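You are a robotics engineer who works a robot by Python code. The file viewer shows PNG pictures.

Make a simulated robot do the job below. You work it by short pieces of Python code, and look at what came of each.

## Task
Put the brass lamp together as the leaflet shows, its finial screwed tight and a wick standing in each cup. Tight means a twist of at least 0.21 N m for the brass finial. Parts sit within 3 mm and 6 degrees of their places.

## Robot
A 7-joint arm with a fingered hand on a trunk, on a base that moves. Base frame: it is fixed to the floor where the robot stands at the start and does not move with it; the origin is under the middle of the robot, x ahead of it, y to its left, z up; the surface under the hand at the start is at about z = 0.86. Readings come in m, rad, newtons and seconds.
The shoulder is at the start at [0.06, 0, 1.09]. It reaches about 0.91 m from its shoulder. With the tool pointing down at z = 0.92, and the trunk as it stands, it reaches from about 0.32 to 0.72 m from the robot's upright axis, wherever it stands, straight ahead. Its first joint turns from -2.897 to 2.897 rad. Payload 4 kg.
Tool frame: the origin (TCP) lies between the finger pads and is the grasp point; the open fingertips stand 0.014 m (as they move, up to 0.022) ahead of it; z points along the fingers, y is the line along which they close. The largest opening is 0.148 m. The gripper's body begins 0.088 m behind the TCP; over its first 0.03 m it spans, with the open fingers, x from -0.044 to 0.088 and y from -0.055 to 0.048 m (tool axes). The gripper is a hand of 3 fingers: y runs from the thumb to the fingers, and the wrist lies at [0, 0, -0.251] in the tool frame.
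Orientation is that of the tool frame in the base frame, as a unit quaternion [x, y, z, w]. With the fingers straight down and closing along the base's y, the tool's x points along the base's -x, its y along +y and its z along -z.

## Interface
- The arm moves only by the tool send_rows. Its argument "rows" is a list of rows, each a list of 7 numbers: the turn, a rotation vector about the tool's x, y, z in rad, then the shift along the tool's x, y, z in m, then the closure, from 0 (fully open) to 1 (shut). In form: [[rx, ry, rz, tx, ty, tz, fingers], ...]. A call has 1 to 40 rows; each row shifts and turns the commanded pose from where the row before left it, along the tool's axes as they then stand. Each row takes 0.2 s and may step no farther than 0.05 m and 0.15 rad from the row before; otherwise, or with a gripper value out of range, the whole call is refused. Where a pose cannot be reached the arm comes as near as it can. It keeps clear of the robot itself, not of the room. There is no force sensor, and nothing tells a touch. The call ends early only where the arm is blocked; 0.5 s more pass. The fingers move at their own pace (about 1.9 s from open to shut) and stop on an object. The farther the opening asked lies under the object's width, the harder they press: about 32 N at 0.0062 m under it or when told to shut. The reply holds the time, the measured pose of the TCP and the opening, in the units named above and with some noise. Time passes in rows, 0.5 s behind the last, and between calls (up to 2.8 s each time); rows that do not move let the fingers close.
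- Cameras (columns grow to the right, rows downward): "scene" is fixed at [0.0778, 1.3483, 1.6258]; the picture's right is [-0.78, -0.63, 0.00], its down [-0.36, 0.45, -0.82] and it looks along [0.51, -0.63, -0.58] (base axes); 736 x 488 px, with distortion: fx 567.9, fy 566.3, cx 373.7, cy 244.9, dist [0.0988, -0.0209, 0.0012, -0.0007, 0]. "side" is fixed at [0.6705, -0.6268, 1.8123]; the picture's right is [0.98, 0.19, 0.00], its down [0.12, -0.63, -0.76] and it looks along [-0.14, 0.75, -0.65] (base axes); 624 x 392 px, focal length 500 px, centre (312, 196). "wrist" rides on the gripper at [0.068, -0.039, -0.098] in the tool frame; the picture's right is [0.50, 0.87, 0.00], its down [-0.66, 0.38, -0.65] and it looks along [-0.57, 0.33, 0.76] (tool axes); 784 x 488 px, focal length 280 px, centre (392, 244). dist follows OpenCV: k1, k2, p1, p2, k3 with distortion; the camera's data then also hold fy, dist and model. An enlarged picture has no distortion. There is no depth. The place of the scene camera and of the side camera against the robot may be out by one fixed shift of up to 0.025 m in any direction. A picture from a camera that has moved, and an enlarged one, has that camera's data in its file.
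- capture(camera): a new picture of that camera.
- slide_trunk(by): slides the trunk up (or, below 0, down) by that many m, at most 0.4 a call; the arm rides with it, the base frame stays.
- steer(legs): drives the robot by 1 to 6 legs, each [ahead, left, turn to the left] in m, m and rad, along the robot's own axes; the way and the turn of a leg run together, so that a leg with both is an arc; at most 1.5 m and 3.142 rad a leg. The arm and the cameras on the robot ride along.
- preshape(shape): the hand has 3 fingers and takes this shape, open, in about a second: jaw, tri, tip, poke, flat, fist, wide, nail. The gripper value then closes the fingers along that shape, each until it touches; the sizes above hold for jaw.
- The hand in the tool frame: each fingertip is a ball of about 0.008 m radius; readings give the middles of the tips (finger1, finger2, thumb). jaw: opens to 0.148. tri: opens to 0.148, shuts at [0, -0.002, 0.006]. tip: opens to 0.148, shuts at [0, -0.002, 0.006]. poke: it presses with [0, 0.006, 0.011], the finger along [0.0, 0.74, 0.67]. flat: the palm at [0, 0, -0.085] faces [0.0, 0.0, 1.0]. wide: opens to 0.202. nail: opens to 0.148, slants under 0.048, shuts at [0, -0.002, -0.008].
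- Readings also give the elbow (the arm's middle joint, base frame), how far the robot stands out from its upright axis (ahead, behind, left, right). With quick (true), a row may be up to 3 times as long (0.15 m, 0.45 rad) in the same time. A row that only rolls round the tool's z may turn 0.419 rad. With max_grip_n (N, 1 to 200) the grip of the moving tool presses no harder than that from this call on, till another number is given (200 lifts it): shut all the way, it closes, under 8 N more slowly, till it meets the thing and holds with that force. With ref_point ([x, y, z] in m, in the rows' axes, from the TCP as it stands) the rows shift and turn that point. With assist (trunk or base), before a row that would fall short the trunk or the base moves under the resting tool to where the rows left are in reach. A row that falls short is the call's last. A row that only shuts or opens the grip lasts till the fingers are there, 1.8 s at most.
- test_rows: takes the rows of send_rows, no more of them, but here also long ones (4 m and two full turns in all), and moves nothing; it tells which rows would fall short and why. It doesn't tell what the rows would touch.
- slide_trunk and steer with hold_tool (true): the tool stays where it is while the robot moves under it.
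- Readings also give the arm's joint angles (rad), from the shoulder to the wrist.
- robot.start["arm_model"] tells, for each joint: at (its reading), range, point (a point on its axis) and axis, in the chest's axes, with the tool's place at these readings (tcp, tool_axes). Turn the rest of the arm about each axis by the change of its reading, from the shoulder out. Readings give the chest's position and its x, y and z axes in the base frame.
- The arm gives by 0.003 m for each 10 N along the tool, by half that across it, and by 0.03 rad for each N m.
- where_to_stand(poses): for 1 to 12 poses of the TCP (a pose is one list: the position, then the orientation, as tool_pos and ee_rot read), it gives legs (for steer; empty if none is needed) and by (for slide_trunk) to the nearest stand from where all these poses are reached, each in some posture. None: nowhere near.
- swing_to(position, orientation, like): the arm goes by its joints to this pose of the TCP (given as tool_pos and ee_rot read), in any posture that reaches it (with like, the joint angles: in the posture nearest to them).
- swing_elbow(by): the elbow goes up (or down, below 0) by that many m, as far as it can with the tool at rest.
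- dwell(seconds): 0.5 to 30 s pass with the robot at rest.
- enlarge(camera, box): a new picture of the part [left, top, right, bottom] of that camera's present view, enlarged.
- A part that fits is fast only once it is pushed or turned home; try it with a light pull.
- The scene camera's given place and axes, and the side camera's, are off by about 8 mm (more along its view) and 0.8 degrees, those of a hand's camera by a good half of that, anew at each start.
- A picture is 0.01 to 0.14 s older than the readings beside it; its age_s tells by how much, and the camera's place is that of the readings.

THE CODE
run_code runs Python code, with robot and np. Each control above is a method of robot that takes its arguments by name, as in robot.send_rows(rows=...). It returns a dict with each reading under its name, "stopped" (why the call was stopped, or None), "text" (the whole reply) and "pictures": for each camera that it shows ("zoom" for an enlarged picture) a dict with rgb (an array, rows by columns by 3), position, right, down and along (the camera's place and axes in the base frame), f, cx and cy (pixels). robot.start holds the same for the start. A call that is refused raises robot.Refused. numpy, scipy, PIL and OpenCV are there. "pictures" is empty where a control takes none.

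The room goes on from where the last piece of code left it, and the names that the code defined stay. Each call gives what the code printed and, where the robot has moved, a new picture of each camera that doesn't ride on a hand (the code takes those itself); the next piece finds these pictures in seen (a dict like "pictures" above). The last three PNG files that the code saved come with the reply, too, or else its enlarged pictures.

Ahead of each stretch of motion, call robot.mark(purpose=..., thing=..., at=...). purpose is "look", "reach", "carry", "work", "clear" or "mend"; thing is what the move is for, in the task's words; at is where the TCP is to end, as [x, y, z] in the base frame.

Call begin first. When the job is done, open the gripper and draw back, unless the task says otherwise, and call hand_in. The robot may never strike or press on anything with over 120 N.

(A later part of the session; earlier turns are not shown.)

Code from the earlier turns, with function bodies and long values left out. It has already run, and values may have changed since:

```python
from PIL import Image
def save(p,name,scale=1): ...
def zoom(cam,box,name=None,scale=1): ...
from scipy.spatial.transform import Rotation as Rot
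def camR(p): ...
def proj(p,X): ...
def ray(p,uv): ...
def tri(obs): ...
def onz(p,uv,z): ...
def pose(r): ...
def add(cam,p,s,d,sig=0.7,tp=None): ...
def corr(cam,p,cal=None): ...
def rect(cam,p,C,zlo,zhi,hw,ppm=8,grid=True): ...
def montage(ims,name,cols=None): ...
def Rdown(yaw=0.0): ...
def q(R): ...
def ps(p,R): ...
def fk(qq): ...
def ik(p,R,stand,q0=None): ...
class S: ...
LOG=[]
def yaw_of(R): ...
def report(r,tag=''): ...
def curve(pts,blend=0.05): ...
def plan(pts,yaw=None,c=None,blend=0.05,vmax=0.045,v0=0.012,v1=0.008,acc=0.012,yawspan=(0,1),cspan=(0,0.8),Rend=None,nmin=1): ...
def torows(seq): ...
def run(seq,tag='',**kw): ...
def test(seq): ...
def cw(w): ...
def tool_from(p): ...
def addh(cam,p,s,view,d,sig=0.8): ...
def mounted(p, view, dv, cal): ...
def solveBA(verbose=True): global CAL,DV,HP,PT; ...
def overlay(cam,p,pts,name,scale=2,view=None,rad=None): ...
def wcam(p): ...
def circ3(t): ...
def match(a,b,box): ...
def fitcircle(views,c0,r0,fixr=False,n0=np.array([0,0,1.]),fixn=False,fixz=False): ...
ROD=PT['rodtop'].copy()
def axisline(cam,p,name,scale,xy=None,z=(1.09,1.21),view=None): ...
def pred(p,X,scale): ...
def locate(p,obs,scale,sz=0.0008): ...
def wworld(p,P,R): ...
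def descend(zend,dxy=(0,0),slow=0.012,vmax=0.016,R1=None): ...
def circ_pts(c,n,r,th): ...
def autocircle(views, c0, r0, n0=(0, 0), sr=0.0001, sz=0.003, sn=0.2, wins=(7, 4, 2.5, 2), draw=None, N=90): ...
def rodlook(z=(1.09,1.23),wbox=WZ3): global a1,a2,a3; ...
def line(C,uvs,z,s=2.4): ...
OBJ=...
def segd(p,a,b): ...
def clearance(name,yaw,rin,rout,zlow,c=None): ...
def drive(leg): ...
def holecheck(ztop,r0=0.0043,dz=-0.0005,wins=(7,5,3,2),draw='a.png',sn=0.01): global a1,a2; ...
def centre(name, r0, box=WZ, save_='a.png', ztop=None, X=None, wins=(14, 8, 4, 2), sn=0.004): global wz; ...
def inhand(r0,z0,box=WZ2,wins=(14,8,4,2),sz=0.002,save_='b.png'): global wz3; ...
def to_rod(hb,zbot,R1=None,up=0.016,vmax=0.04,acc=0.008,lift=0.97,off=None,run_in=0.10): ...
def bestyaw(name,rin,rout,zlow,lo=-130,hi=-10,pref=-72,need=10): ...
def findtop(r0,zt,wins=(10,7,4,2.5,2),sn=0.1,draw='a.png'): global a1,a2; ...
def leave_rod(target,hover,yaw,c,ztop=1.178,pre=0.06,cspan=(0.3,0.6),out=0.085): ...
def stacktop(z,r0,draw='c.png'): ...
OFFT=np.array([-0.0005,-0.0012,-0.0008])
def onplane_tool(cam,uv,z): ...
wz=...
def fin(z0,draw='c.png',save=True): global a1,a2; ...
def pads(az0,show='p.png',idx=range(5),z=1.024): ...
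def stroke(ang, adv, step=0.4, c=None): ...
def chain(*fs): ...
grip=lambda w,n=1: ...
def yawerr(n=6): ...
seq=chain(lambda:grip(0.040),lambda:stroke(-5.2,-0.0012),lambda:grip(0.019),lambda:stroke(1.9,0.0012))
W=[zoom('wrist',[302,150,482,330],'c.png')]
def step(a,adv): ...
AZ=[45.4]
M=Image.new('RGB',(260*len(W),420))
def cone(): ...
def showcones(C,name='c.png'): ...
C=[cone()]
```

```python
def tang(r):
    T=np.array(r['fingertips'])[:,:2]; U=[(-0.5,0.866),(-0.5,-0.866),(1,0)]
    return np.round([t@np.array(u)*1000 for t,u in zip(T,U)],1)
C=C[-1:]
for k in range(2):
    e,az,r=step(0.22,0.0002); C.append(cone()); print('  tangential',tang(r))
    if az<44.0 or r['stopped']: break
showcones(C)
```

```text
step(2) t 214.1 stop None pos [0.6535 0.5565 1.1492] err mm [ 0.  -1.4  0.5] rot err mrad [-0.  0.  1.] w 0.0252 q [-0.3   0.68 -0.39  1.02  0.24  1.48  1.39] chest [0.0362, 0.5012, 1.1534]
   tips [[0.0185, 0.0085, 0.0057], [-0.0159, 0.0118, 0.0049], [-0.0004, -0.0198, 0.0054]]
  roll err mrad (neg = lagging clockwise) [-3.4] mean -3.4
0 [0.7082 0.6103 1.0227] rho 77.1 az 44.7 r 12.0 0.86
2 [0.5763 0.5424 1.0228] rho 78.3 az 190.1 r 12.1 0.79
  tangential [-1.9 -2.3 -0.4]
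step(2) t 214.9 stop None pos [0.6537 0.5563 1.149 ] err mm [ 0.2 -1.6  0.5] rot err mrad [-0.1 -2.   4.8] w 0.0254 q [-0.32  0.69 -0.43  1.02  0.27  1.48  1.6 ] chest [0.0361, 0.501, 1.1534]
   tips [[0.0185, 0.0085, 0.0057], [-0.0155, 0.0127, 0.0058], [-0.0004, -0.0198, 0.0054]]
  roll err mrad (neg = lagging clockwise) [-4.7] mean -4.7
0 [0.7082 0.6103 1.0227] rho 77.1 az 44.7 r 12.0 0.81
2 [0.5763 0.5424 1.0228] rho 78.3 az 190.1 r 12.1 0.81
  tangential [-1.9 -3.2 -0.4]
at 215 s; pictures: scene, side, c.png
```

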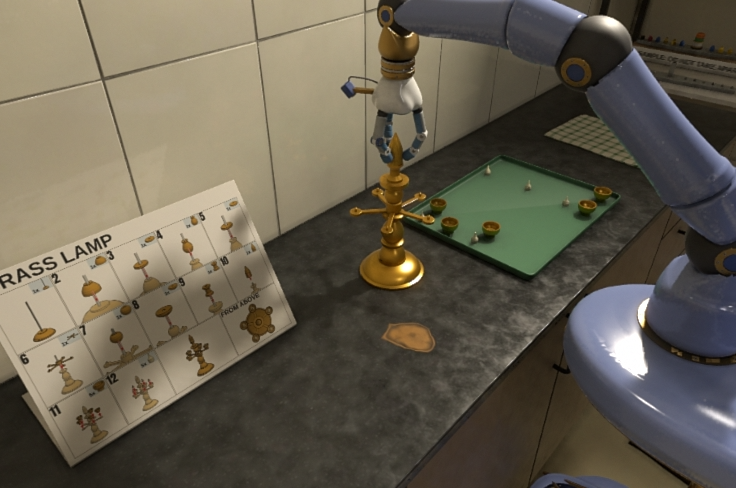

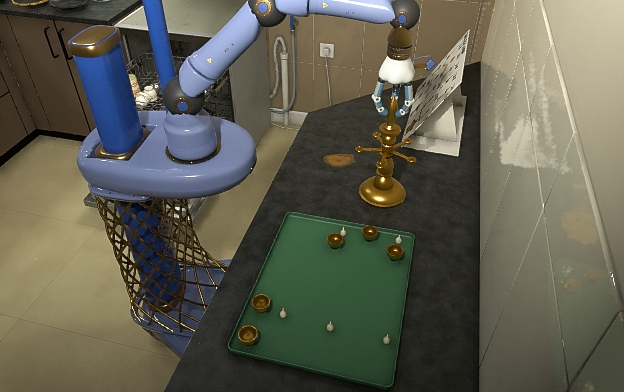

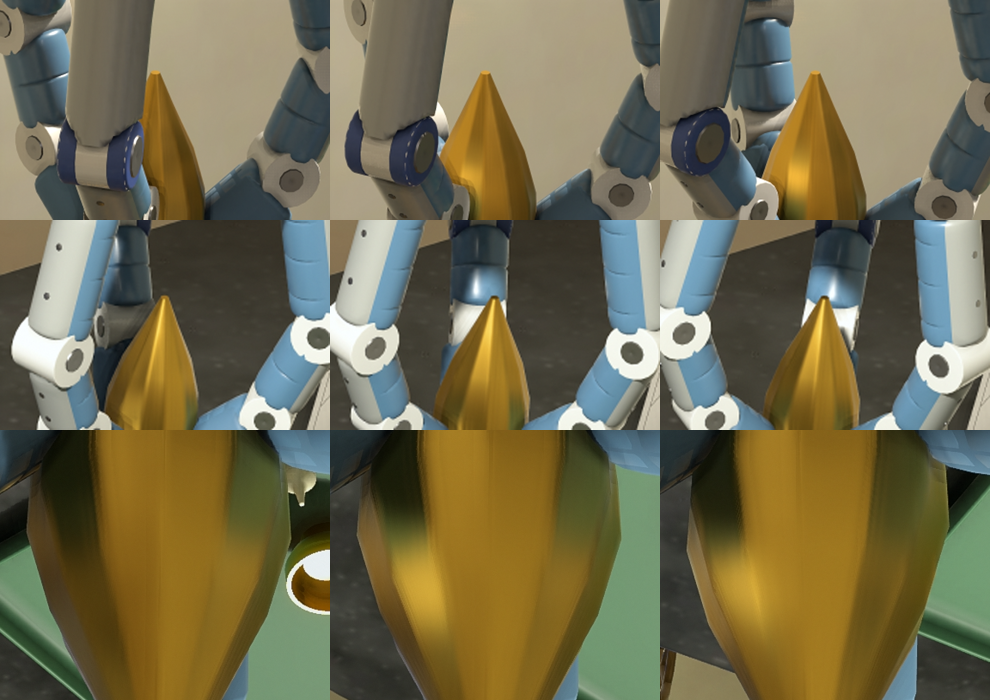

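```python
M=Image.new('RGB',(420*3,900))
for i,(a,b,c) in enumerate(C):
    M.paste(Image.fromarray(np.asarray(a['rgb']).astype(np.uint8)).crop((210,140,490,488)).resize((420,520),Image.LANCZOS),(420*i,0))
    M.paste(Image.fromarray(np.asarray(b['rgb']).astype(np.uint8)).crop((170,130,450,392)).resize((420,380),Image.LANCZOS),(420*i,520))
M.save('c.png')
for t,r,p,R,c in LOG[-16:]:
    q=np.array(r['joint angles']); a,B=fk(q); Rc=np.array(r['chest axes']).T; Rr=Rot.from_quat(r['ee_rot']).as_matrix()
    print(t,'fk-cmd',np.round(Rot.from_matrix(R.T@Rc@B).as_rotvec()*1000,1),'read-cmd',np.round(Rot.from_matrix(R.T@Rr).as_rotvec()*1000,1),tang(r))
```

```text
to rod(16) fk-cmd [-1.6 -1.1 -1.9] read-cmd [-0.4 -2.8  0.1] [-0.8  0.8  0. ]
down(3) fk-cmd [ 0.4 -0.4  2.2] read-cmd [-0.4 -2.8  1.7] [-0.8  0.8  0. ]
down(2) fk-cmd [ 0.4 -0.1  2.9] read-cmd [-0.4 -2.8  1.7] [-0.8  0.5  0.1]
stroke1(15) fk-cmd [ 0.4 -3.9  5.4] read-cmd [-0.  -0.   5.3] [-0.8  0.5  0.5]
stroke2(32) fk-cmd [ 3.9 -0.7 -2.5] read-cmd [ 6.2 -1.2 -1.9] [-1.2  0.1  0.5]
stroke3(32) fk-cmd [-0.9 -2.6 -1.1] read-cmd [-1.  -1.7  0.8] [-0.3  0.1  0.5]
stroke4(32) fk-cmd [ 2.7 -5.3  2.8] read-cmd [ 4.3 -4.7  2.6] [-0.6 -0.8  0. ]
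stroke5a(22) fk-cmd [ 2.4 -2.2  2.3] read-cmd [ 1.  -2.7  1.7] [ 0.1  1.1 -0.4]
step(2) fk-cmd [ 2.4 -2.4  0.2] read-cmd [-2.8 -0.5 -0.3] [ 0.1 -0.2 -0.4]
step(2) fk-cmd [-0.7 -1.  -3.7] read-cmd [ 1.4 -1.4 -1.8] [ 0.1 -0.2 -0.4]
step(2) fk-cmd [-3.6 -1.5  3.8] read-cmd [-1.6 -1.2  6.1] [ 0.1 -0.2 -0.4]
step(2) fk-cmd [-2.  -2.8  3.2] read-cmd [-1.8 -0.9  3.2] [-0.3 -0.2 -0.4]
step(2) fk-cmd [-2.5 -2.  -0.4] read-cmd [-3.2 -3.1 -0.8] [-1.9 -0.3 -0.4]
step(2) fk-cmd [-0.5 -3.4 -3.8] read-cmd [ 0.4 -2.  -3. ] [-1.9 -2.3 -0.4]
step(2) fk-cmd [ 0.5  1.  -1.6] read-cmd [-0. -0. -1.] [-1.9 -2.3 -0.4]
step(2) fk-cmd [ 0.7  1.  -4.2] read-cmd [ 0.1  2.  -4.8] [-1.9 -3.2 -0.4]
at 215 s; pictures: c.png
```

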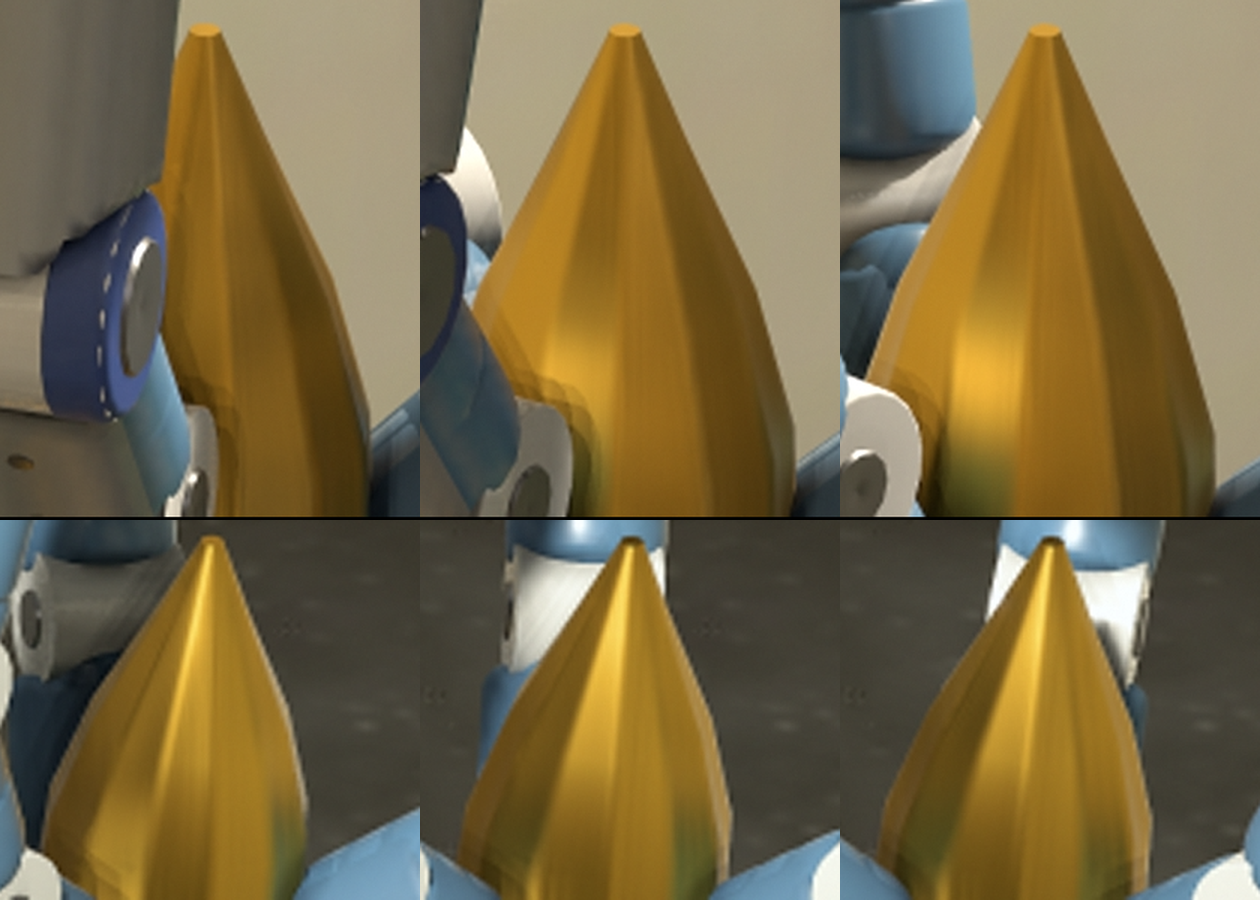

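```python
run(grip(0.013),'squeeze',max_grip_n=30)
C=[cone()]
for k in range(2):
    e,az,r=step(0.22,0.0004); C.append(cone()); print('  tangential',tang(r))
    if az<44.0 or r['stopped']: break
def showc(C):
    M=Image.new('RGB',(420*len(C),900))
    for i,(a,b,c) in enumerate(C):
        M.paste(Image.fromarray(np.asarray(a['rgb']).astype(np.uint8)).crop((210,140,490,488)).resize((420,520),Image.LANCZOS),(420*i,0))
        M.paste(Image.fromarray(np.asarray(b['rgb']).astype(np.uint8)).crop((170,130,450,392)).resize((420,380),Image.LANCZOS),(420*i,520))
    M.save('c.png')
showc(C); a1=zoom('scene',[335,100,458,182],'a.png')
```

```text
squeeze(1) t 215.6 stop None pos [0.6542 0.5561 1.1481] err mm [ 0.7 -1.8 -0.4] rot err mrad [-2.   0.1  6.8] w 0.026 q [-0.32  0.69 -0.43  1.01  0.27  1.48  1.6 ] chest [0.0363, 0.501, 1.1534]
   tips [[0.0171, 0.01, 0.0047], [-0.0155, 0.0127, 0.0058], [0.0002, -0.0195, 0.0054]]
step(2) t 216.4 stop None pos [0.6525 0.5563 1.1468] err mm [-1.  -1.6 -1.3] rot err mrad [-0.3 -2.   6. ] w 0.0267 q [-0.34  0.69 -0.47  1.03  0.29  1.48  1.8 ] chest [0.0366, 0.5011, 1.1534]
   tips [[0.0186, 0.0081, 0.0059], [-0.0147, 0.0114, 0.0045], [-0.0005, -0.0189, 0.0038]]
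  roll err mrad (neg = lagging clockwise) [-8.6] mean -8.6
0 [0.7082 0.6103 1.0227] rho 77.1 az 44.7 r 12.0 0.81
2 [0.5763 0.5424 1.0228] rho 78.3 az 190.1 r 12.1 0.79
  tangential [-2.3 -2.5 -0.5]
step(2) t 217.1 stop None pos [0.6526 0.5563 1.1466] err mm [-0.9 -1.6 -1.1] rot err mrad [-3.5 -5.3  5.6] w 0.0266 q [-0.36  0.7  -0.51  1.03  0.32  1.48  2.01] chest [0.0363, 0.5012, 1.1535]
   tips [[0.0173, 0.0075, 0.0048], [-0.0147, 0.0114, 0.0045], [-0.0005, -0.0189, 0.0038]]
  roll err mrad (neg = lagging clockwise) [-9.4] mean -9.4
0 [0.7082 0.6103 1.0227] rho 77.1 az 44.7 r 12.0 0.83
2 [0.5763 0.5425 1.0228] rho 78.3 az 190.1 r 12.1 0.76
  tangential [-2.2 -2.5 -0.5]
at 217 s; pictures: scene, side, c.png, a.png
```

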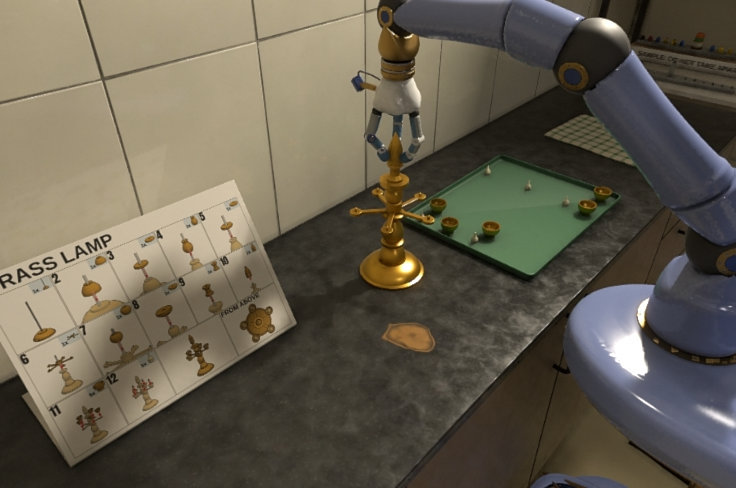

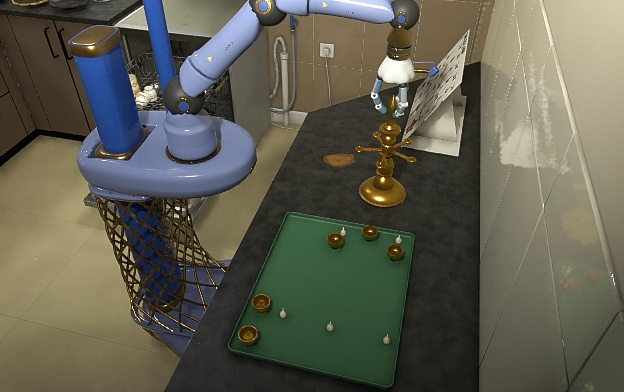

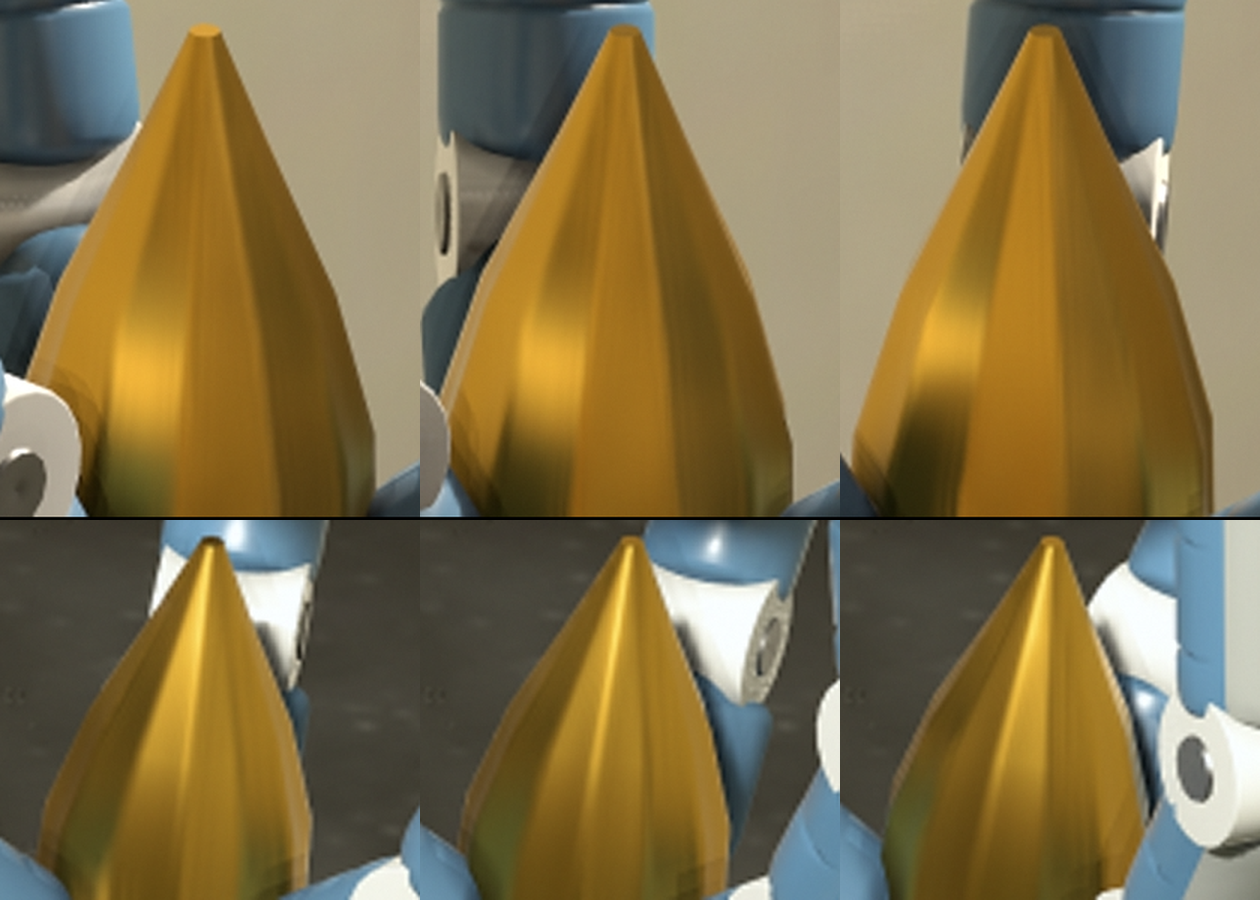

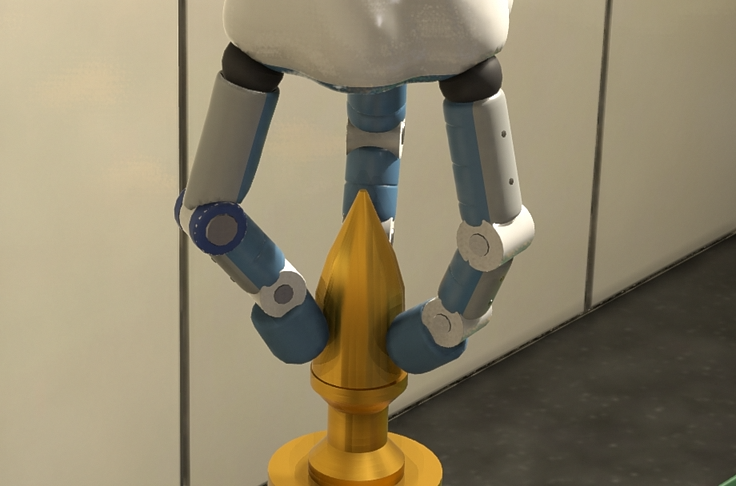

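```python
C=C[-1:]
e,az,r=step(0.30,0.0002); C.append(cone()); print('  tangential',tang(r))
wa=robot.capture(camera='wrist')['pictures']['wrist']; wa2=zoom('wrist',[20,10,220,134]); wa3=zoom('wrist',[564,10,764,134]); wa4=zoom('wrist',[292,10,492,134])
showc(C); Image.fromarray(np.asarray(wa['rgb']).astype(np.uint8)).save('a.png')
```

```text
step(2) t 218.0 stop None pos [0.6526 0.5565 1.1466] err mm [-0.9 -1.4 -0.9] rot err mrad [-3.4 -2.9 13.1] w 0.0267 q [-0.39  0.71 -0.56  1.03  0.35  1.49  2.28] chest [0.0365, 0.5012, 1.1534]
   tips [[0.0173, 0.0075, 0.0048], [-0.0157, 0.0098, 0.0059], [-0.0005, -0.0189, 0.0038]]
  roll err mrad (neg = lagging clockwise) [-15.3] mean -15.3
0 [0.7083 0.6103 1.0227] rho 77.1 az 44.6 r 12.0 0.84
2 [0.5763 0.5425 1.0228] rho 78.3 az 190.0 r 12.1 0.77
  tangential [-2.2 -0.6 -0.5]
at 218 s; pictures: scene, side, c.png, a.png
```

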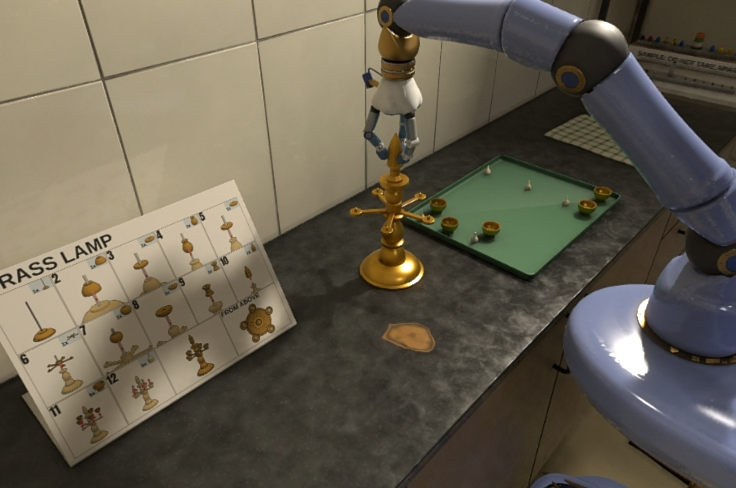

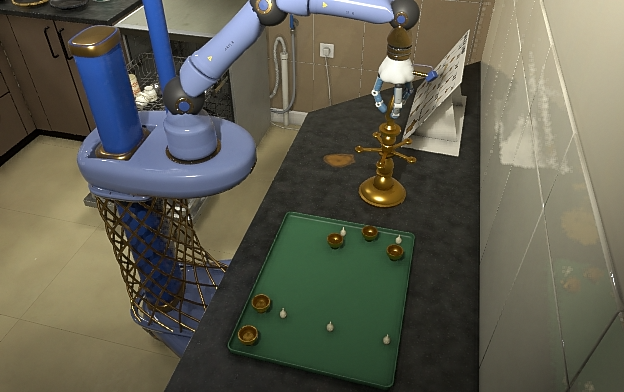

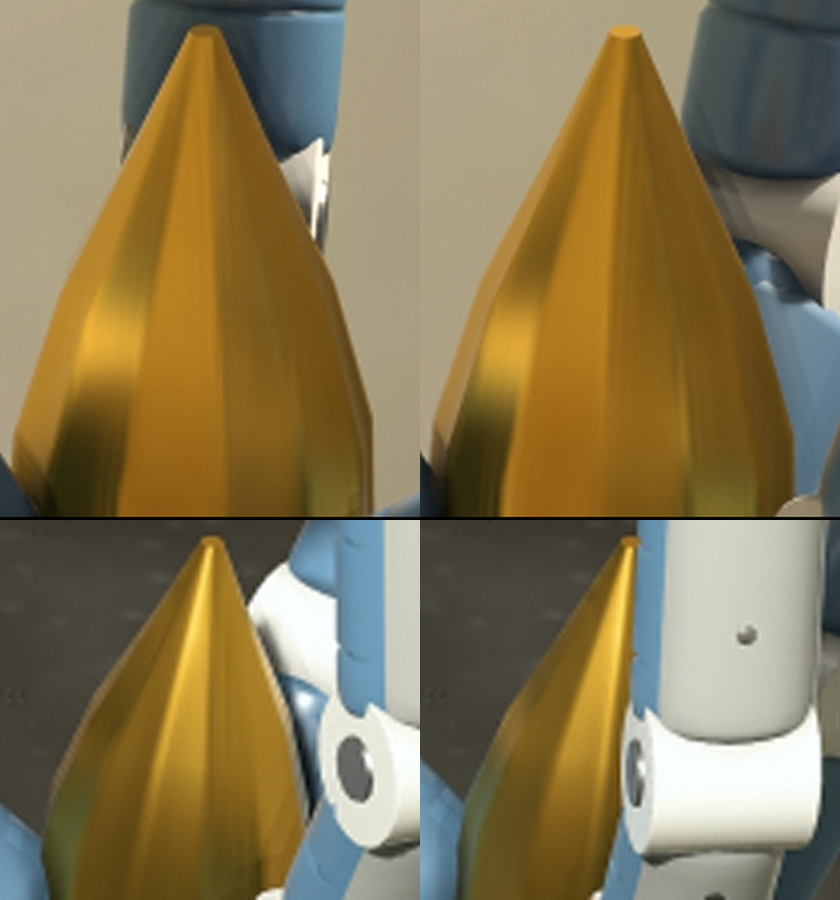

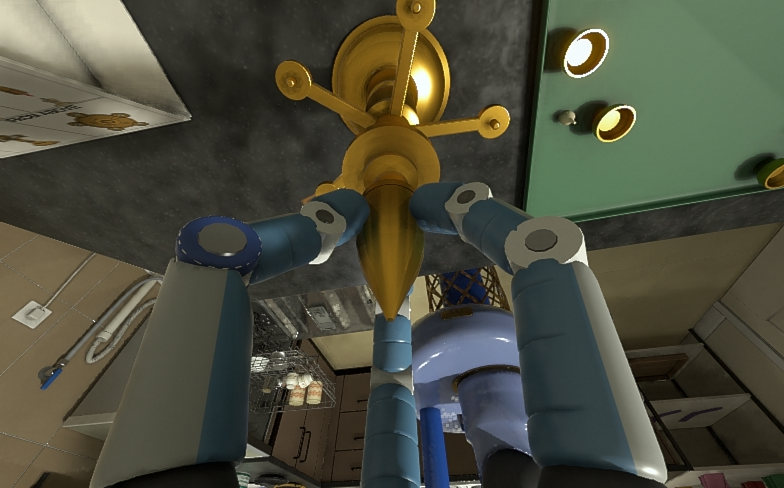

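```python
robot.mark(purpose='clear',thing='finial',at=[0.654,0.557,1.22])
r=run(grip(0.046),'release',max_grip_n=12)
wb=robot.capture(camera='wrist')['pictures']['wrist']
import cv2
g=lambda p:cv2.cvtColor(np.asarray(p['rgb']).astype(np.uint8),cv2.COLOR_RGB2GRAY)
A,B=g(wa),g(wb); mask=np.zeros_like(A); mask[270:480,0:85]=255; mask[300:430,258:340]=255; mask[260:480,670:784]=255; mask[270:400,0:130]=255
p0=cv2.goodFeaturesToTrack(A,200,0.02,5,mask=mask); p1,st,er=cv2.calcOpticalFlowPyrLK(A,B,p0,None,winSize=(15,15),maxLevel=2)
ok=(st[:,0]==1)&(er[:,0]<np.percentile(er,80)); cam=wcam(wa)
d0=np.array([ray(cam,u+0.5) for u in p0[ok,0]]); d1=np.array([ray(cam,u+0.5) for u in p1[ok,0]])
Rr,rs=Rot.align_vectors(d0,d1); print('spring-back mrad (tool axes)',np.round(Rr.as_rotvec()*1000,1),'n',ok.sum(),'rms mrad',rs/np.sqrt(ok.sum())*1000)
C=[C[-1],cone()]; showc(C); P0=pads(45.2); a1=zoom('scene',[360,125,432,173],'a.png')
```

```text
release(1) t 219.3 stop None pos [0.6536 0.5579 1.1471] err mm [ 0.1  0.  -0.4] rot err mrad [-0.8 -1.8  0.5] w 0.0449 q [-0.39  0.71 -0.56  1.03  0.36  1.49  2.29] chest [0.0365, 0.5013, 1.1534]
   tips [[0.0273, 0.0164, 0.0058], [-0.0266, 0.0163, 0.0055], [-0.0001, -0.0308, 0.0058]]
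spring-back mrad (tool axes) [ 0.2 -0.6 11.6] n 154 rms mrad 1.1726137500708183
0 [0.7083 0.6103 1.0226] rho 77.1 az 44.6 r 12.0 0.81
1 [0.6176 0.6243 1.0225] rho 77.0 az 117.7 r 12.0 0.78
2 [0.5763 0.5425 1.0226] rho 78.3 az 190.0 r 12.1 0.79
3 [0.6413 0.478  1.0226] rho 79.1 az 261.2 r 12.1 0.85
4 [0.7228 0.5199 1.0227] rho 78.3 az 332.4 r 12.1 0.81
at 219 s; pictures: scene, side, c.png, p.png, a.png
```

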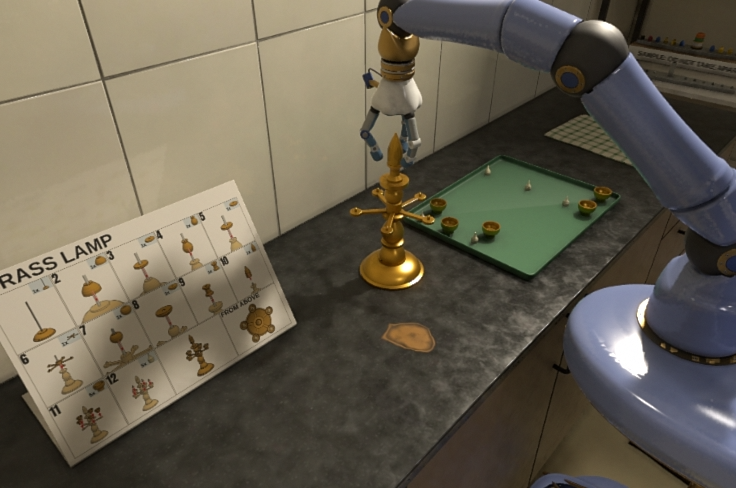

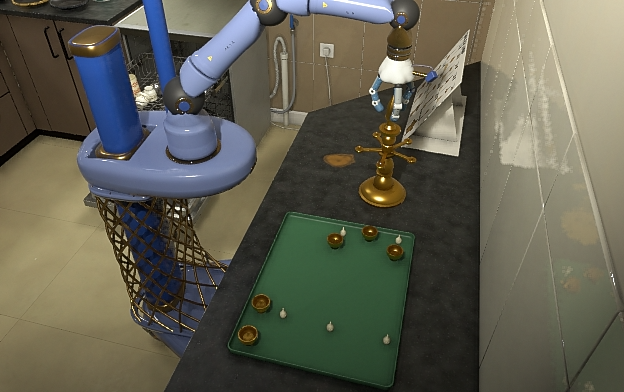

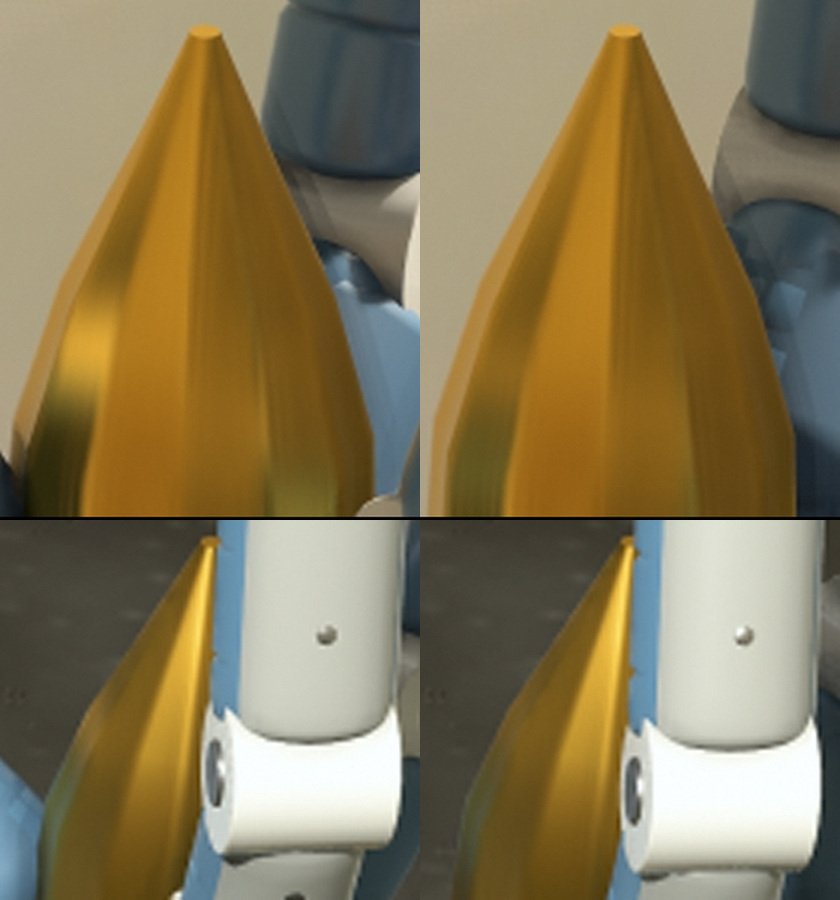

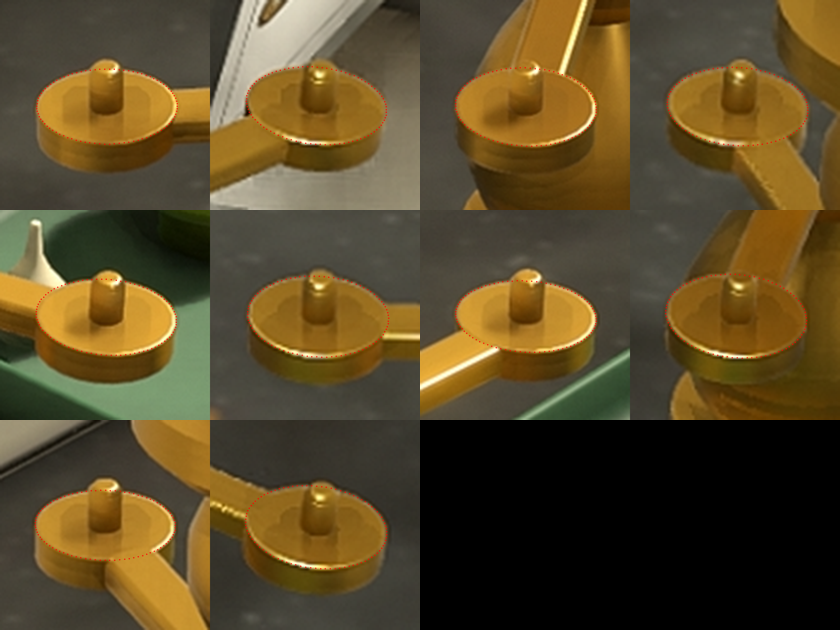

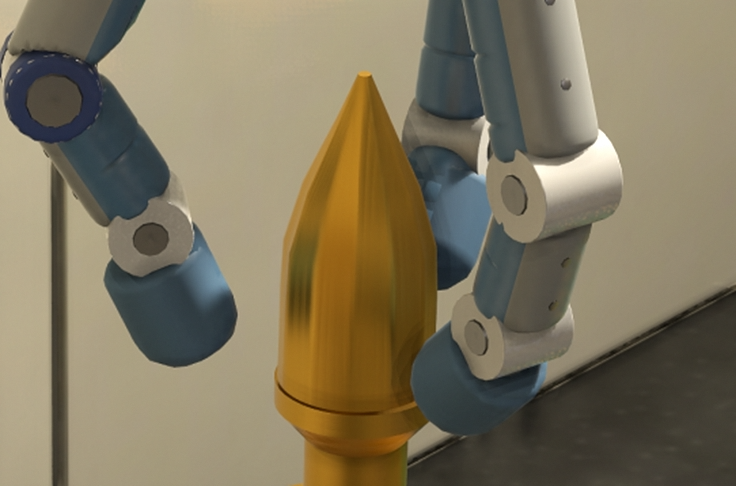

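```python
OBJ.pop('finial',None)
PAD={k:v[0][:3].copy() for k,v in P0.items()}
xd,inl=autocircle([(corr('scene',p),p['rgb']) for p in [zoom('scene',[335,145,458,227])]]+[(corr('side',p),p['rgb']) for p in [zoom('side',[340,100,444,165])]],[ROD[0],ROD[1],1.0919],0.029,sr=0.003,wins=(12,8,5,3,2),draw='a.png',sn=0.02)
print('dish',np.round(xd,4),inl)
LC=np.array([0.6533,0.5553]); ONPAD={}   # pad -> top z of what stands there
def lampcyl():
    L=[(LC,0.062,0.86,0.92),(LC,0.03,0.92,1.075),(LC,xd[5]+0.001,1.075,1.0925),(LC,0.016,1.09,1.16),(LC,0.011,1.16,1.175),(LC,0.006,1.175,1.193)]
    for k,p in PAD.items():
        L+=[(p[:2],0.012,1.017,1.0226),(p[:2],0.003,1.02,1.031)]+[(LC+(p[:2]-LC)*u,0.008,1.015,1.0226) for u in (0.4,0.55,0.7)]
        if k in ONPAD: L+=[(p[:2],0.012,1.0226,1.035),(p[:2],0.021,1.035,1.0517)]+([(p[:2],0.004,1.05,ONPAD[k])] if ONPAD[k]>1.055 else [])
    for k,(r_,zt) in OBJ.items(): L.append((np.array(PT[k][:2]),r_,0.867,zt))
    return L
def handballs(w,held=None):
    B=[]; poly=np.array([(0.036,-0.085),(w/2+0.036,-0.036),(w/2+0.021,-0.011),(w/2+0.008,0.005)])
    for nm,u in (('f1',(0.866,0.5)),('f2',(-0.866,0.5)),('th',(0,-1))):
        for i in range(3):
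            for t in np.linspace(0,1,5):
                q=poly[i]*(1-t)+poly[i+1]*t; B.append((u[0]*q[0],u[1]*q[0],q[1],0.013 if i<2 or t<0.4 else 0.0095,nm))
    for z in np.arange(-0.095,-0.26,-0.015):
        for a in np.arange(0,6.28,0.4): B.append((0.041*np.cos(a),0.041*np.sin(a),z,0.012,'body'))
    for t in np.linspace(0.5,1.0,4): B.append((0.075*t,-0.043*t,-0.108,0.022,'cam'))
    if held=='cup':
        for a in np.arange(0,6.28,0.5): B+=[(0.017*np.cos(a),0.017*np.sin(a),0.008,0.004,'cup'),(0.009*np.cos(a),0.009*np.sin(a),0.025,0.003,'cup')]
    if held=='wick': B.append((0,0,0.02,0.008,'wick'))
    return np.array([b[:4] for b in B]),[b[4] for b in B]
def clear(seq,held=None,skip=(),show=False):
    L=lampcyl(); prev=(S.p,S.R,S.c); res=[]
    for i,(p,R,c) in enumerate(seq):
        best=(9,'')
        for u in (0.34,0.67,1):
            pp=prev[0]*(1-u)+p*u; RR=prev[1]@Rot.from_rotvec(Rot.from_matrix(prev[1].T@R).as_rotvec()*u).as_matrix(); w=0.148*(1-(prev[2]*(1-u)+c*u))
            B,nm=handballs(w+(0.008 if held else 0),held); Q=pp+B[:,:3]@RR.T
            for j,(cc,r_,z0,z1) in enumerate(L):
                dr=np.maximum(np.linalg.norm(Q[:,:2]-cc,axis=1)-r_,0); dz=np.maximum(np.maximum(z0-Q[:,2],Q[:,2]-z1),0); d=np.hypot(dr,dz)-B[:,3]; k=d.argmin()
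                if d[k]<best[0]: best=(d[k],'%s vs (%.3f,%.3f,%.3f)'%(nm[k],cc[0],cc[1],z1))
        res.append(best); prev=(p,R,c)
        if show: print(i,np.round(p,4),'yaw %.0f'%np.degrees(np.arctan2(-R[1,0],-R[0,0])),'w %.0f'%(148*(1-c)),'clear %.0f'%(best[0]*1000),best[1])
    return res
print(robot.start['arm_model'])
ya=bestyaw('cupA',0.028,0.05,0.880,lo=-215,hi=-150,pref=-185)
print(np.degrees(np.arctan2(-S.R[1,0],-S.R[0,0])))
```

```text
dish [6.5350e-01 5.5550e-01 1.0917e+00 3.0000e-04 1.2000e-03 2.9000e-02] 0.85
{'at': [-0.54088, -0.26075, 0.00541, 2.07363, 0.0014, 1.32872, -1.02486], 'range': [[-2.86234, 2.86234], [-1.46608, 2.05949], [-2.56563, 2.56563], [0.03491, 2.56563], [-2.86234, 2.86234], [-2.00713, 2.00713], [-3.00197, 3.00197]], 'point': [[0.06, -0.0001, -0.1617], [0.06, -0.0001, 0.0002], [0.0377, -0.0135, 0.0978], [0.0158, -0.0265, 0.3348], [0.1091, 0.0303, 0.3455], [0.2916, 0.1411, 0.2927], [0.2916, 0.1411, 0.2227]], 'axis': [[0.0, 0.0001, -1.0], [-0.515, 0.8572, 0.0001], [-0.221, -0.1329, 0.9662], [-0.5194, 0.8545, -0.0013], [0.8298, 0.504, -0.2397], [-0.5191, 0.8547, 0.0001], [-0.0001, 0.0, -1.0]], 'slides': [False, False, False, False, False, False, False], 'tcp': [0.2916, 0.1411, 0.0421], 'tool_axes': [[-1.0, 0.0001, 0.0001], [0.0001, 1.0, 0.0], [-0.0001, 0.0, -1.0]]}
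cupA yaw -213 [(4.4, 'far'), (4.9, 'far')]
133.19715755631782
at 219 s; pictures: a.png
```

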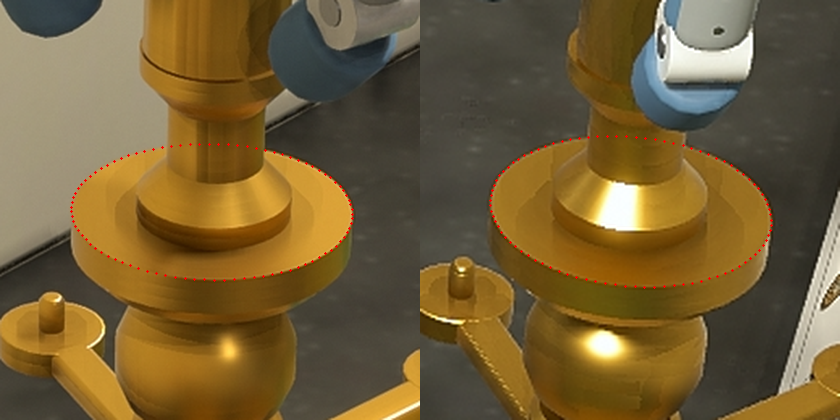

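```python
for y in range(-230,-140,8): print(y,clearance('cupA',np.radians(y),0.03,0.040,0.878),clearance('cupA',np.radians(y),0.03,0.052,0.885))
A=np.array(PT['cupA']); ya=np.radians(-208)
t=A[:2]-OFFT[:2]; v=np.array([np.cos(np.radians(-77)),np.sin(np.radians(-77))])
seq=plan([[S.p[0],S.p[1],1.20],[S.p[0]+v[0]*0.10,S.p[1]+v[1]*0.10,1.195],[t[0],t[1],0.99],[t[0],t[1],0.925]],yaw=ya,c=cw(0.056),blend=[0.025,0.045,0.045],vmax=0.045,v0=0.012,v1=0.008,acc=0.010,yawspan=(0.4,0.85),cspan=(0,0.2))
clear(seq,show=True); test(seq)
```

```text
-230 [(0.6, 'far'), (20.4, 'far')] [(14.7, 'cupB'), (21.7, 'wickA')]
-222 [(4.7, 'far'), (15.1, 'far')] [(15.2, 'wickA'), (20.1, 'cupB')]
-214 [(9.3, 'far'), (10.0, 'far')] [(8.1, 'wickA'), (26.5, 'cupB')]
-206 [(5.4, 'far'), (6.5, 'wickA')] [(0.9, 'wickA'), (33.3, 'cupB')]
-198 [(1.2, 'far'), (3.0, 'wickA')] [(-5.9, 'wickA'), (40.5, 'cupB')]
-190 [(-2.4, 'far'), (1.3, 'wickA')] [(-10.5, 'wickA'), (47.6, 'cupB')]
-182 [(-5.5, 'far'), (1.9, 'wickA')] [(-8.7, 'wickA'), (42.2, 'cupB')]
-174 [(-7.8, 'far'), (4.6, 'wickA')] [(-2.5, 'wickA'), (35.0, 'cupB')]
-166 [(-9.4, 'far'), (8.8, 'wickA')] [(4.5, 'wickA'), (28.0, 'cupB')]
-158 [(-10.2, 'far'), (13.8, 'wickA')] [(11.7, 'wickA'), (21.5, 'cupB')]
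-150 [(-10.3, 'far'), (19.1, 'wickA')] [(15.9, 'cupB'), (18.6, 'wickA')]
-142 [(-9.6, 'far'), (22.4, 'cupB')] [(11.5, 'cupB'), (24.7, 'wickA')]
0 [0.6535 0.5579 1.1635] yaw 133 w 50 clear 4 f1 vs (0.653,0.555,1.160)
1 [0.654  0.5555 1.188 ] yaw 133 w 53 clear 8 f1 vs (0.653,0.555,1.160)
2 [0.6606 0.5269 1.1984] yaw 133 w 56 clear 13 f2 vs (0.653,0.555,1.175)
3 [0.6698 0.4871 1.195 ] yaw 133 w 56 clear 24 f2 vs (0.653,0.555,1.175)
4 [0.6777 0.4499 1.1777] yaw 133 w 56 clear 52 f2 vs (0.653,0.555,1.175)
5 [0.6831 0.4216 1.1472] yaw 134 w 56 clear 75 th vs (0.653,0.555,1.160)
6 [0.6879 0.3953 1.1148] yaw 137 w 56 clear 95 body vs (0.653,0.555,1.193)
7 [0.6927 0.369  1.0823] yaw 140 w 56 clear 96 f2 vs (0.641,0.478,1.023)
8 [0.6975 0.3426 1.0499] yaw 143 w 56 clear 101 f2 vs (0.641,0.478,1.023)
9 [0.7023 0.3166 1.0172] yaw 146 w 56 clear 107 f1 vs (0.706,0.293,0.896)
10 [0.7053 0.3    0.984 ] yaw 149 w 56 clear 74 f1 vs (0.706,0.293,0.896)
11 [0.7063 0.2945 0.956 ] yaw 152 w 56 clear 47 f1 vs (0.706,0.293,0.896)
12 [0.7064 0.2941 0.9362] yaw 152 w 56 clear 28 f1 vs (0.706,0.293,0.896)
13 [0.7064 0.2941 0.925 ] yaw 152 w 56 clear 18 f1 vs (0.706,0.293,0.896)
every row is in reach
fingertips at the last pose, as now bent (base frame): [[0.723, 0.266, 0.918], [0.675, 0.292, 0.918], [0.721, 0.32, 0.918]]
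at 219 s; pictures: scene, side
```

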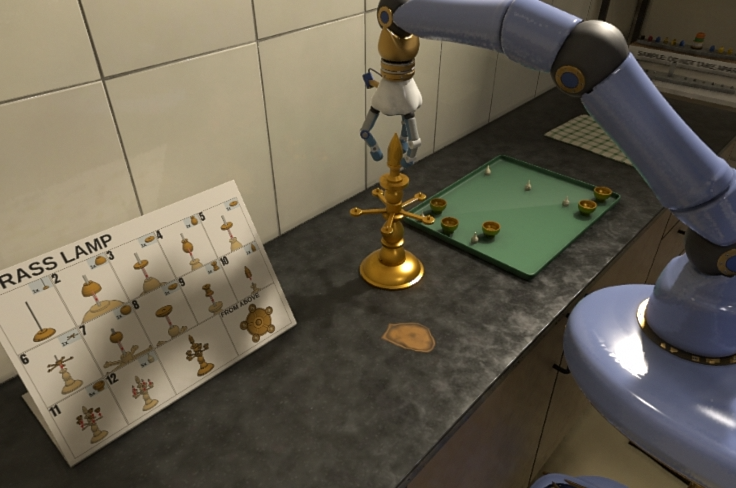

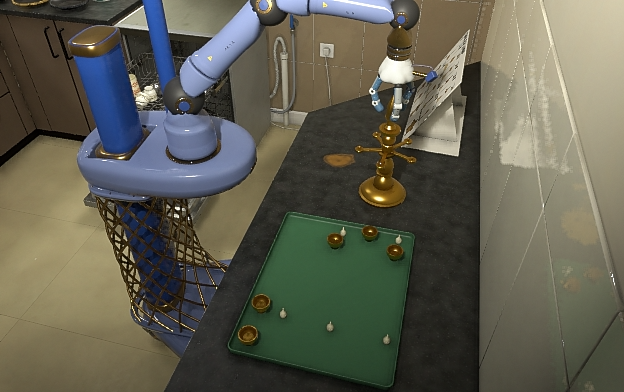

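```python
ya=np.radians(-216)
seq=plan([[S.p[0],S.p[1],1.20],[S.p[0]+v[0]*0.10,S.p[1]+v[1]*0.10,1.195],[t[0],t[1],0.99],[t[0],t[1],0.922]],yaw=ya,c=cw(0.056),blend=[0.025,0.045,0.045],vmax=0.045,v0=0.012,v1=0.008,acc=0.010,yawspan=(0.4,0.85),cspan=(0,0.2))
robot.mark(purpose='reach',thing='cup',at=[float(A[0]),float(A[1]),0.895])
run(seq,'to cupA')
off,inl=centre('cupA',0.0209,ztop=0.8958)
```

```text
to cupA(14) t 222.5 stop None pos [0.7061 0.2928 0.9194] err mm [-0.3 -1.3 -2.6] rot err mrad [ 1.3 -2.5  1.9] w 0.054 q [ 0.18  1.23 -0.44  0.7   0.44  1.27  1.72] chest [0.0366, 0.5013, 1.1534]
   tips [[0.0314, 0.0174, 0.0061], [-0.0304, 0.0183, 0.0061], [0.0004, -0.0362, 0.0056]]
part in tool [-1.   0.7 24. ] r 0.0209 inl 1.0 actual-cmd [ 0.7 -1.2 -2.2] readings-cmd [ 0.5 -0.5 -2. ]
at 222 s; pictures: scene, side, a.png, fit.png
```

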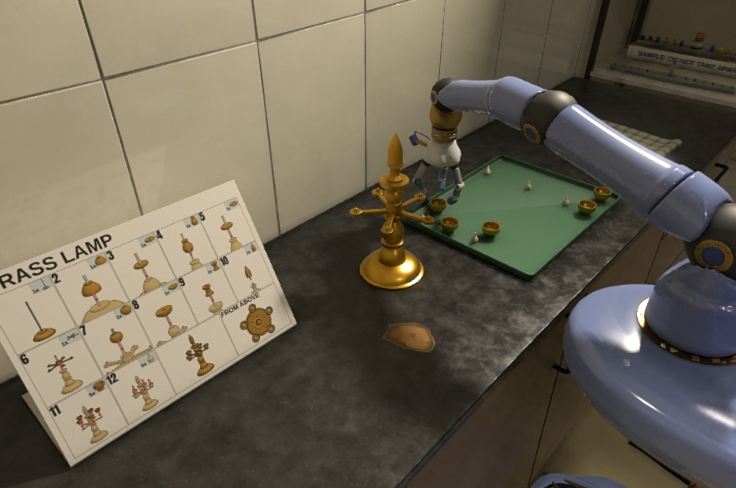

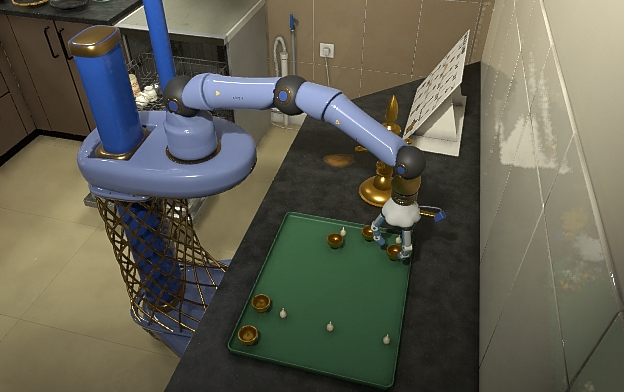

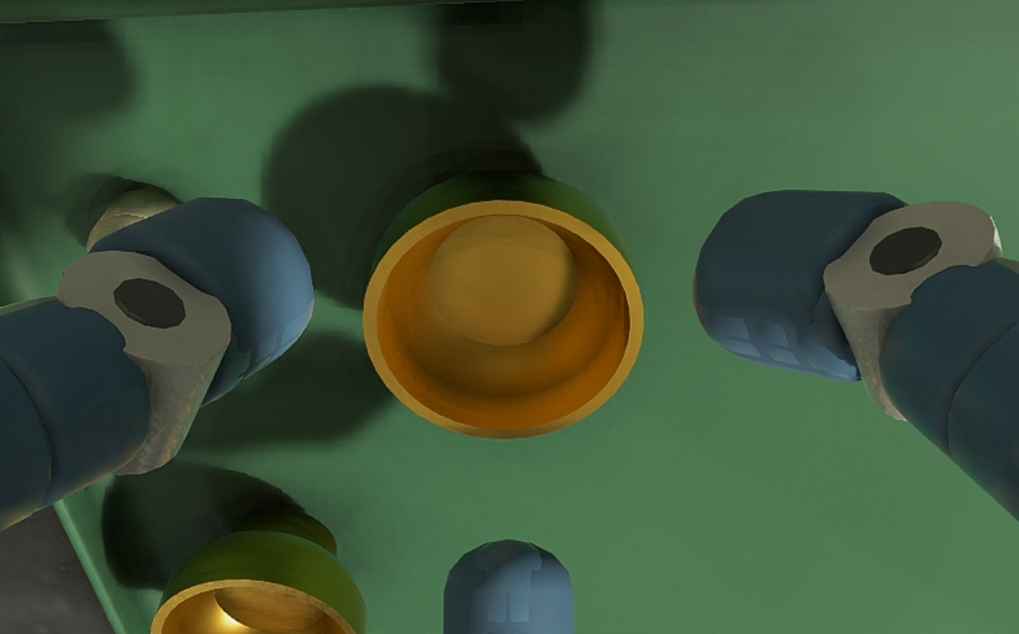

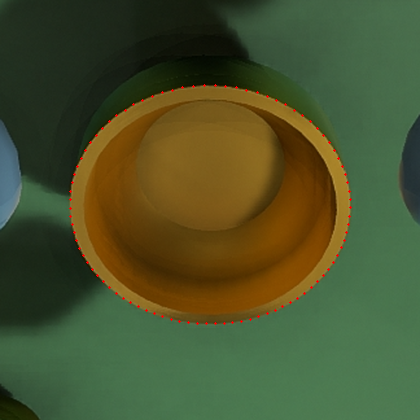

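```python
cam=wcam(wz)
xi,inl=autocircle([(cam,wz['rgb'])],[-0.001,0.0007,0.037],0.0125,sr=0.002,sz=0.004,sn=0.004,wins=(14,8,4,2),draw='c.png'); print('floor',np.round(xi*1000,1),inl)
def pick_cup(name,off):
    X=np.array(PT[name]); t=np.array([X[0],X[1],0.8958-0.001])-off
    run(plan([t],vmax=0.014,v0=0.007,v1=0.004,acc=0.006),'down')
    run(grip(0.033,2),'close',max_grip_n=12)
    OBJ.pop(name,None)
robot.mark(purpose='reach',thing='cup',at=[float(A[0]),float(A[1]),0.895])
pick_cup('cupA',off)
robot.mark(purpose='carry',thing='cup',at=[float(PAD[4][0]),float(PAD[4][1]),1.051])
run(plan([[S.p[0],S.p[1],S.p[2]+0.022]],vmax=0.012,v0=0.005,v1=0.008,acc=0.006),'lift')
xw,inl=inhand(0.0209,-0.001,box=[242,130,542,317])
```

```text
floor [ 1.5  0.1 37.1  0.  -0.3 12.3] 0.13
down(3) t 223.5 stop None pos [0.7062 0.2914 0.8959] err mm [ 1.  -2.7 -1.1] rot err mrad [ 1.3 -2.5  1.9] w 0.054 q [ 0.18  1.26 -0.43  0.71  0.44  1.23  1.72] chest [0.0365, 0.5012, 1.1534]
   tips [[0.0314, 0.0174, 0.0061], [-0.0304, 0.0183, 0.0061], [0.0004, -0.0362, 0.0056]]
close(2) t 225.0 stop None pos [0.7062 0.2914 0.8957] err mm [ 1.  -2.7 -1.3] rot err mrad [ 1.3 -2.5 -0. ] w 0.041 q [ 0.18  1.26 -0.43  0.71  0.44  1.23  1.72] chest [0.0366, 0.5012, 1.1534]
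   tips [[0.0211, 0.0124, 0.005], [-0.0218, 0.0131, 0.0039], [0.0004, -0.0271, 0.0041]]
lift(3) t 226.0 stop None pos [0.7054 0.2922 0.916 ] err mm [ 0.2 -1.9 -3. ] rot err mrad [ 1.3 -2.5  1.9] w 0.0414 q [ 0.18  1.23 -0.44  0.72  0.43  1.26  1.72] chest [0.0365, 0.5013, 1.1534]
   tips [[0.0211, 0.0124, 0.005], [-0.0218, 0.0131, 0.0039], [0.0004, -0.0271, 0.0041]]
in hand centre mm [-0.6 -1.  -1.2] normal [0.002 0.019] inl 0.76
at 226 s; pictures: scene, side, c.png, b.png, fit.png
```

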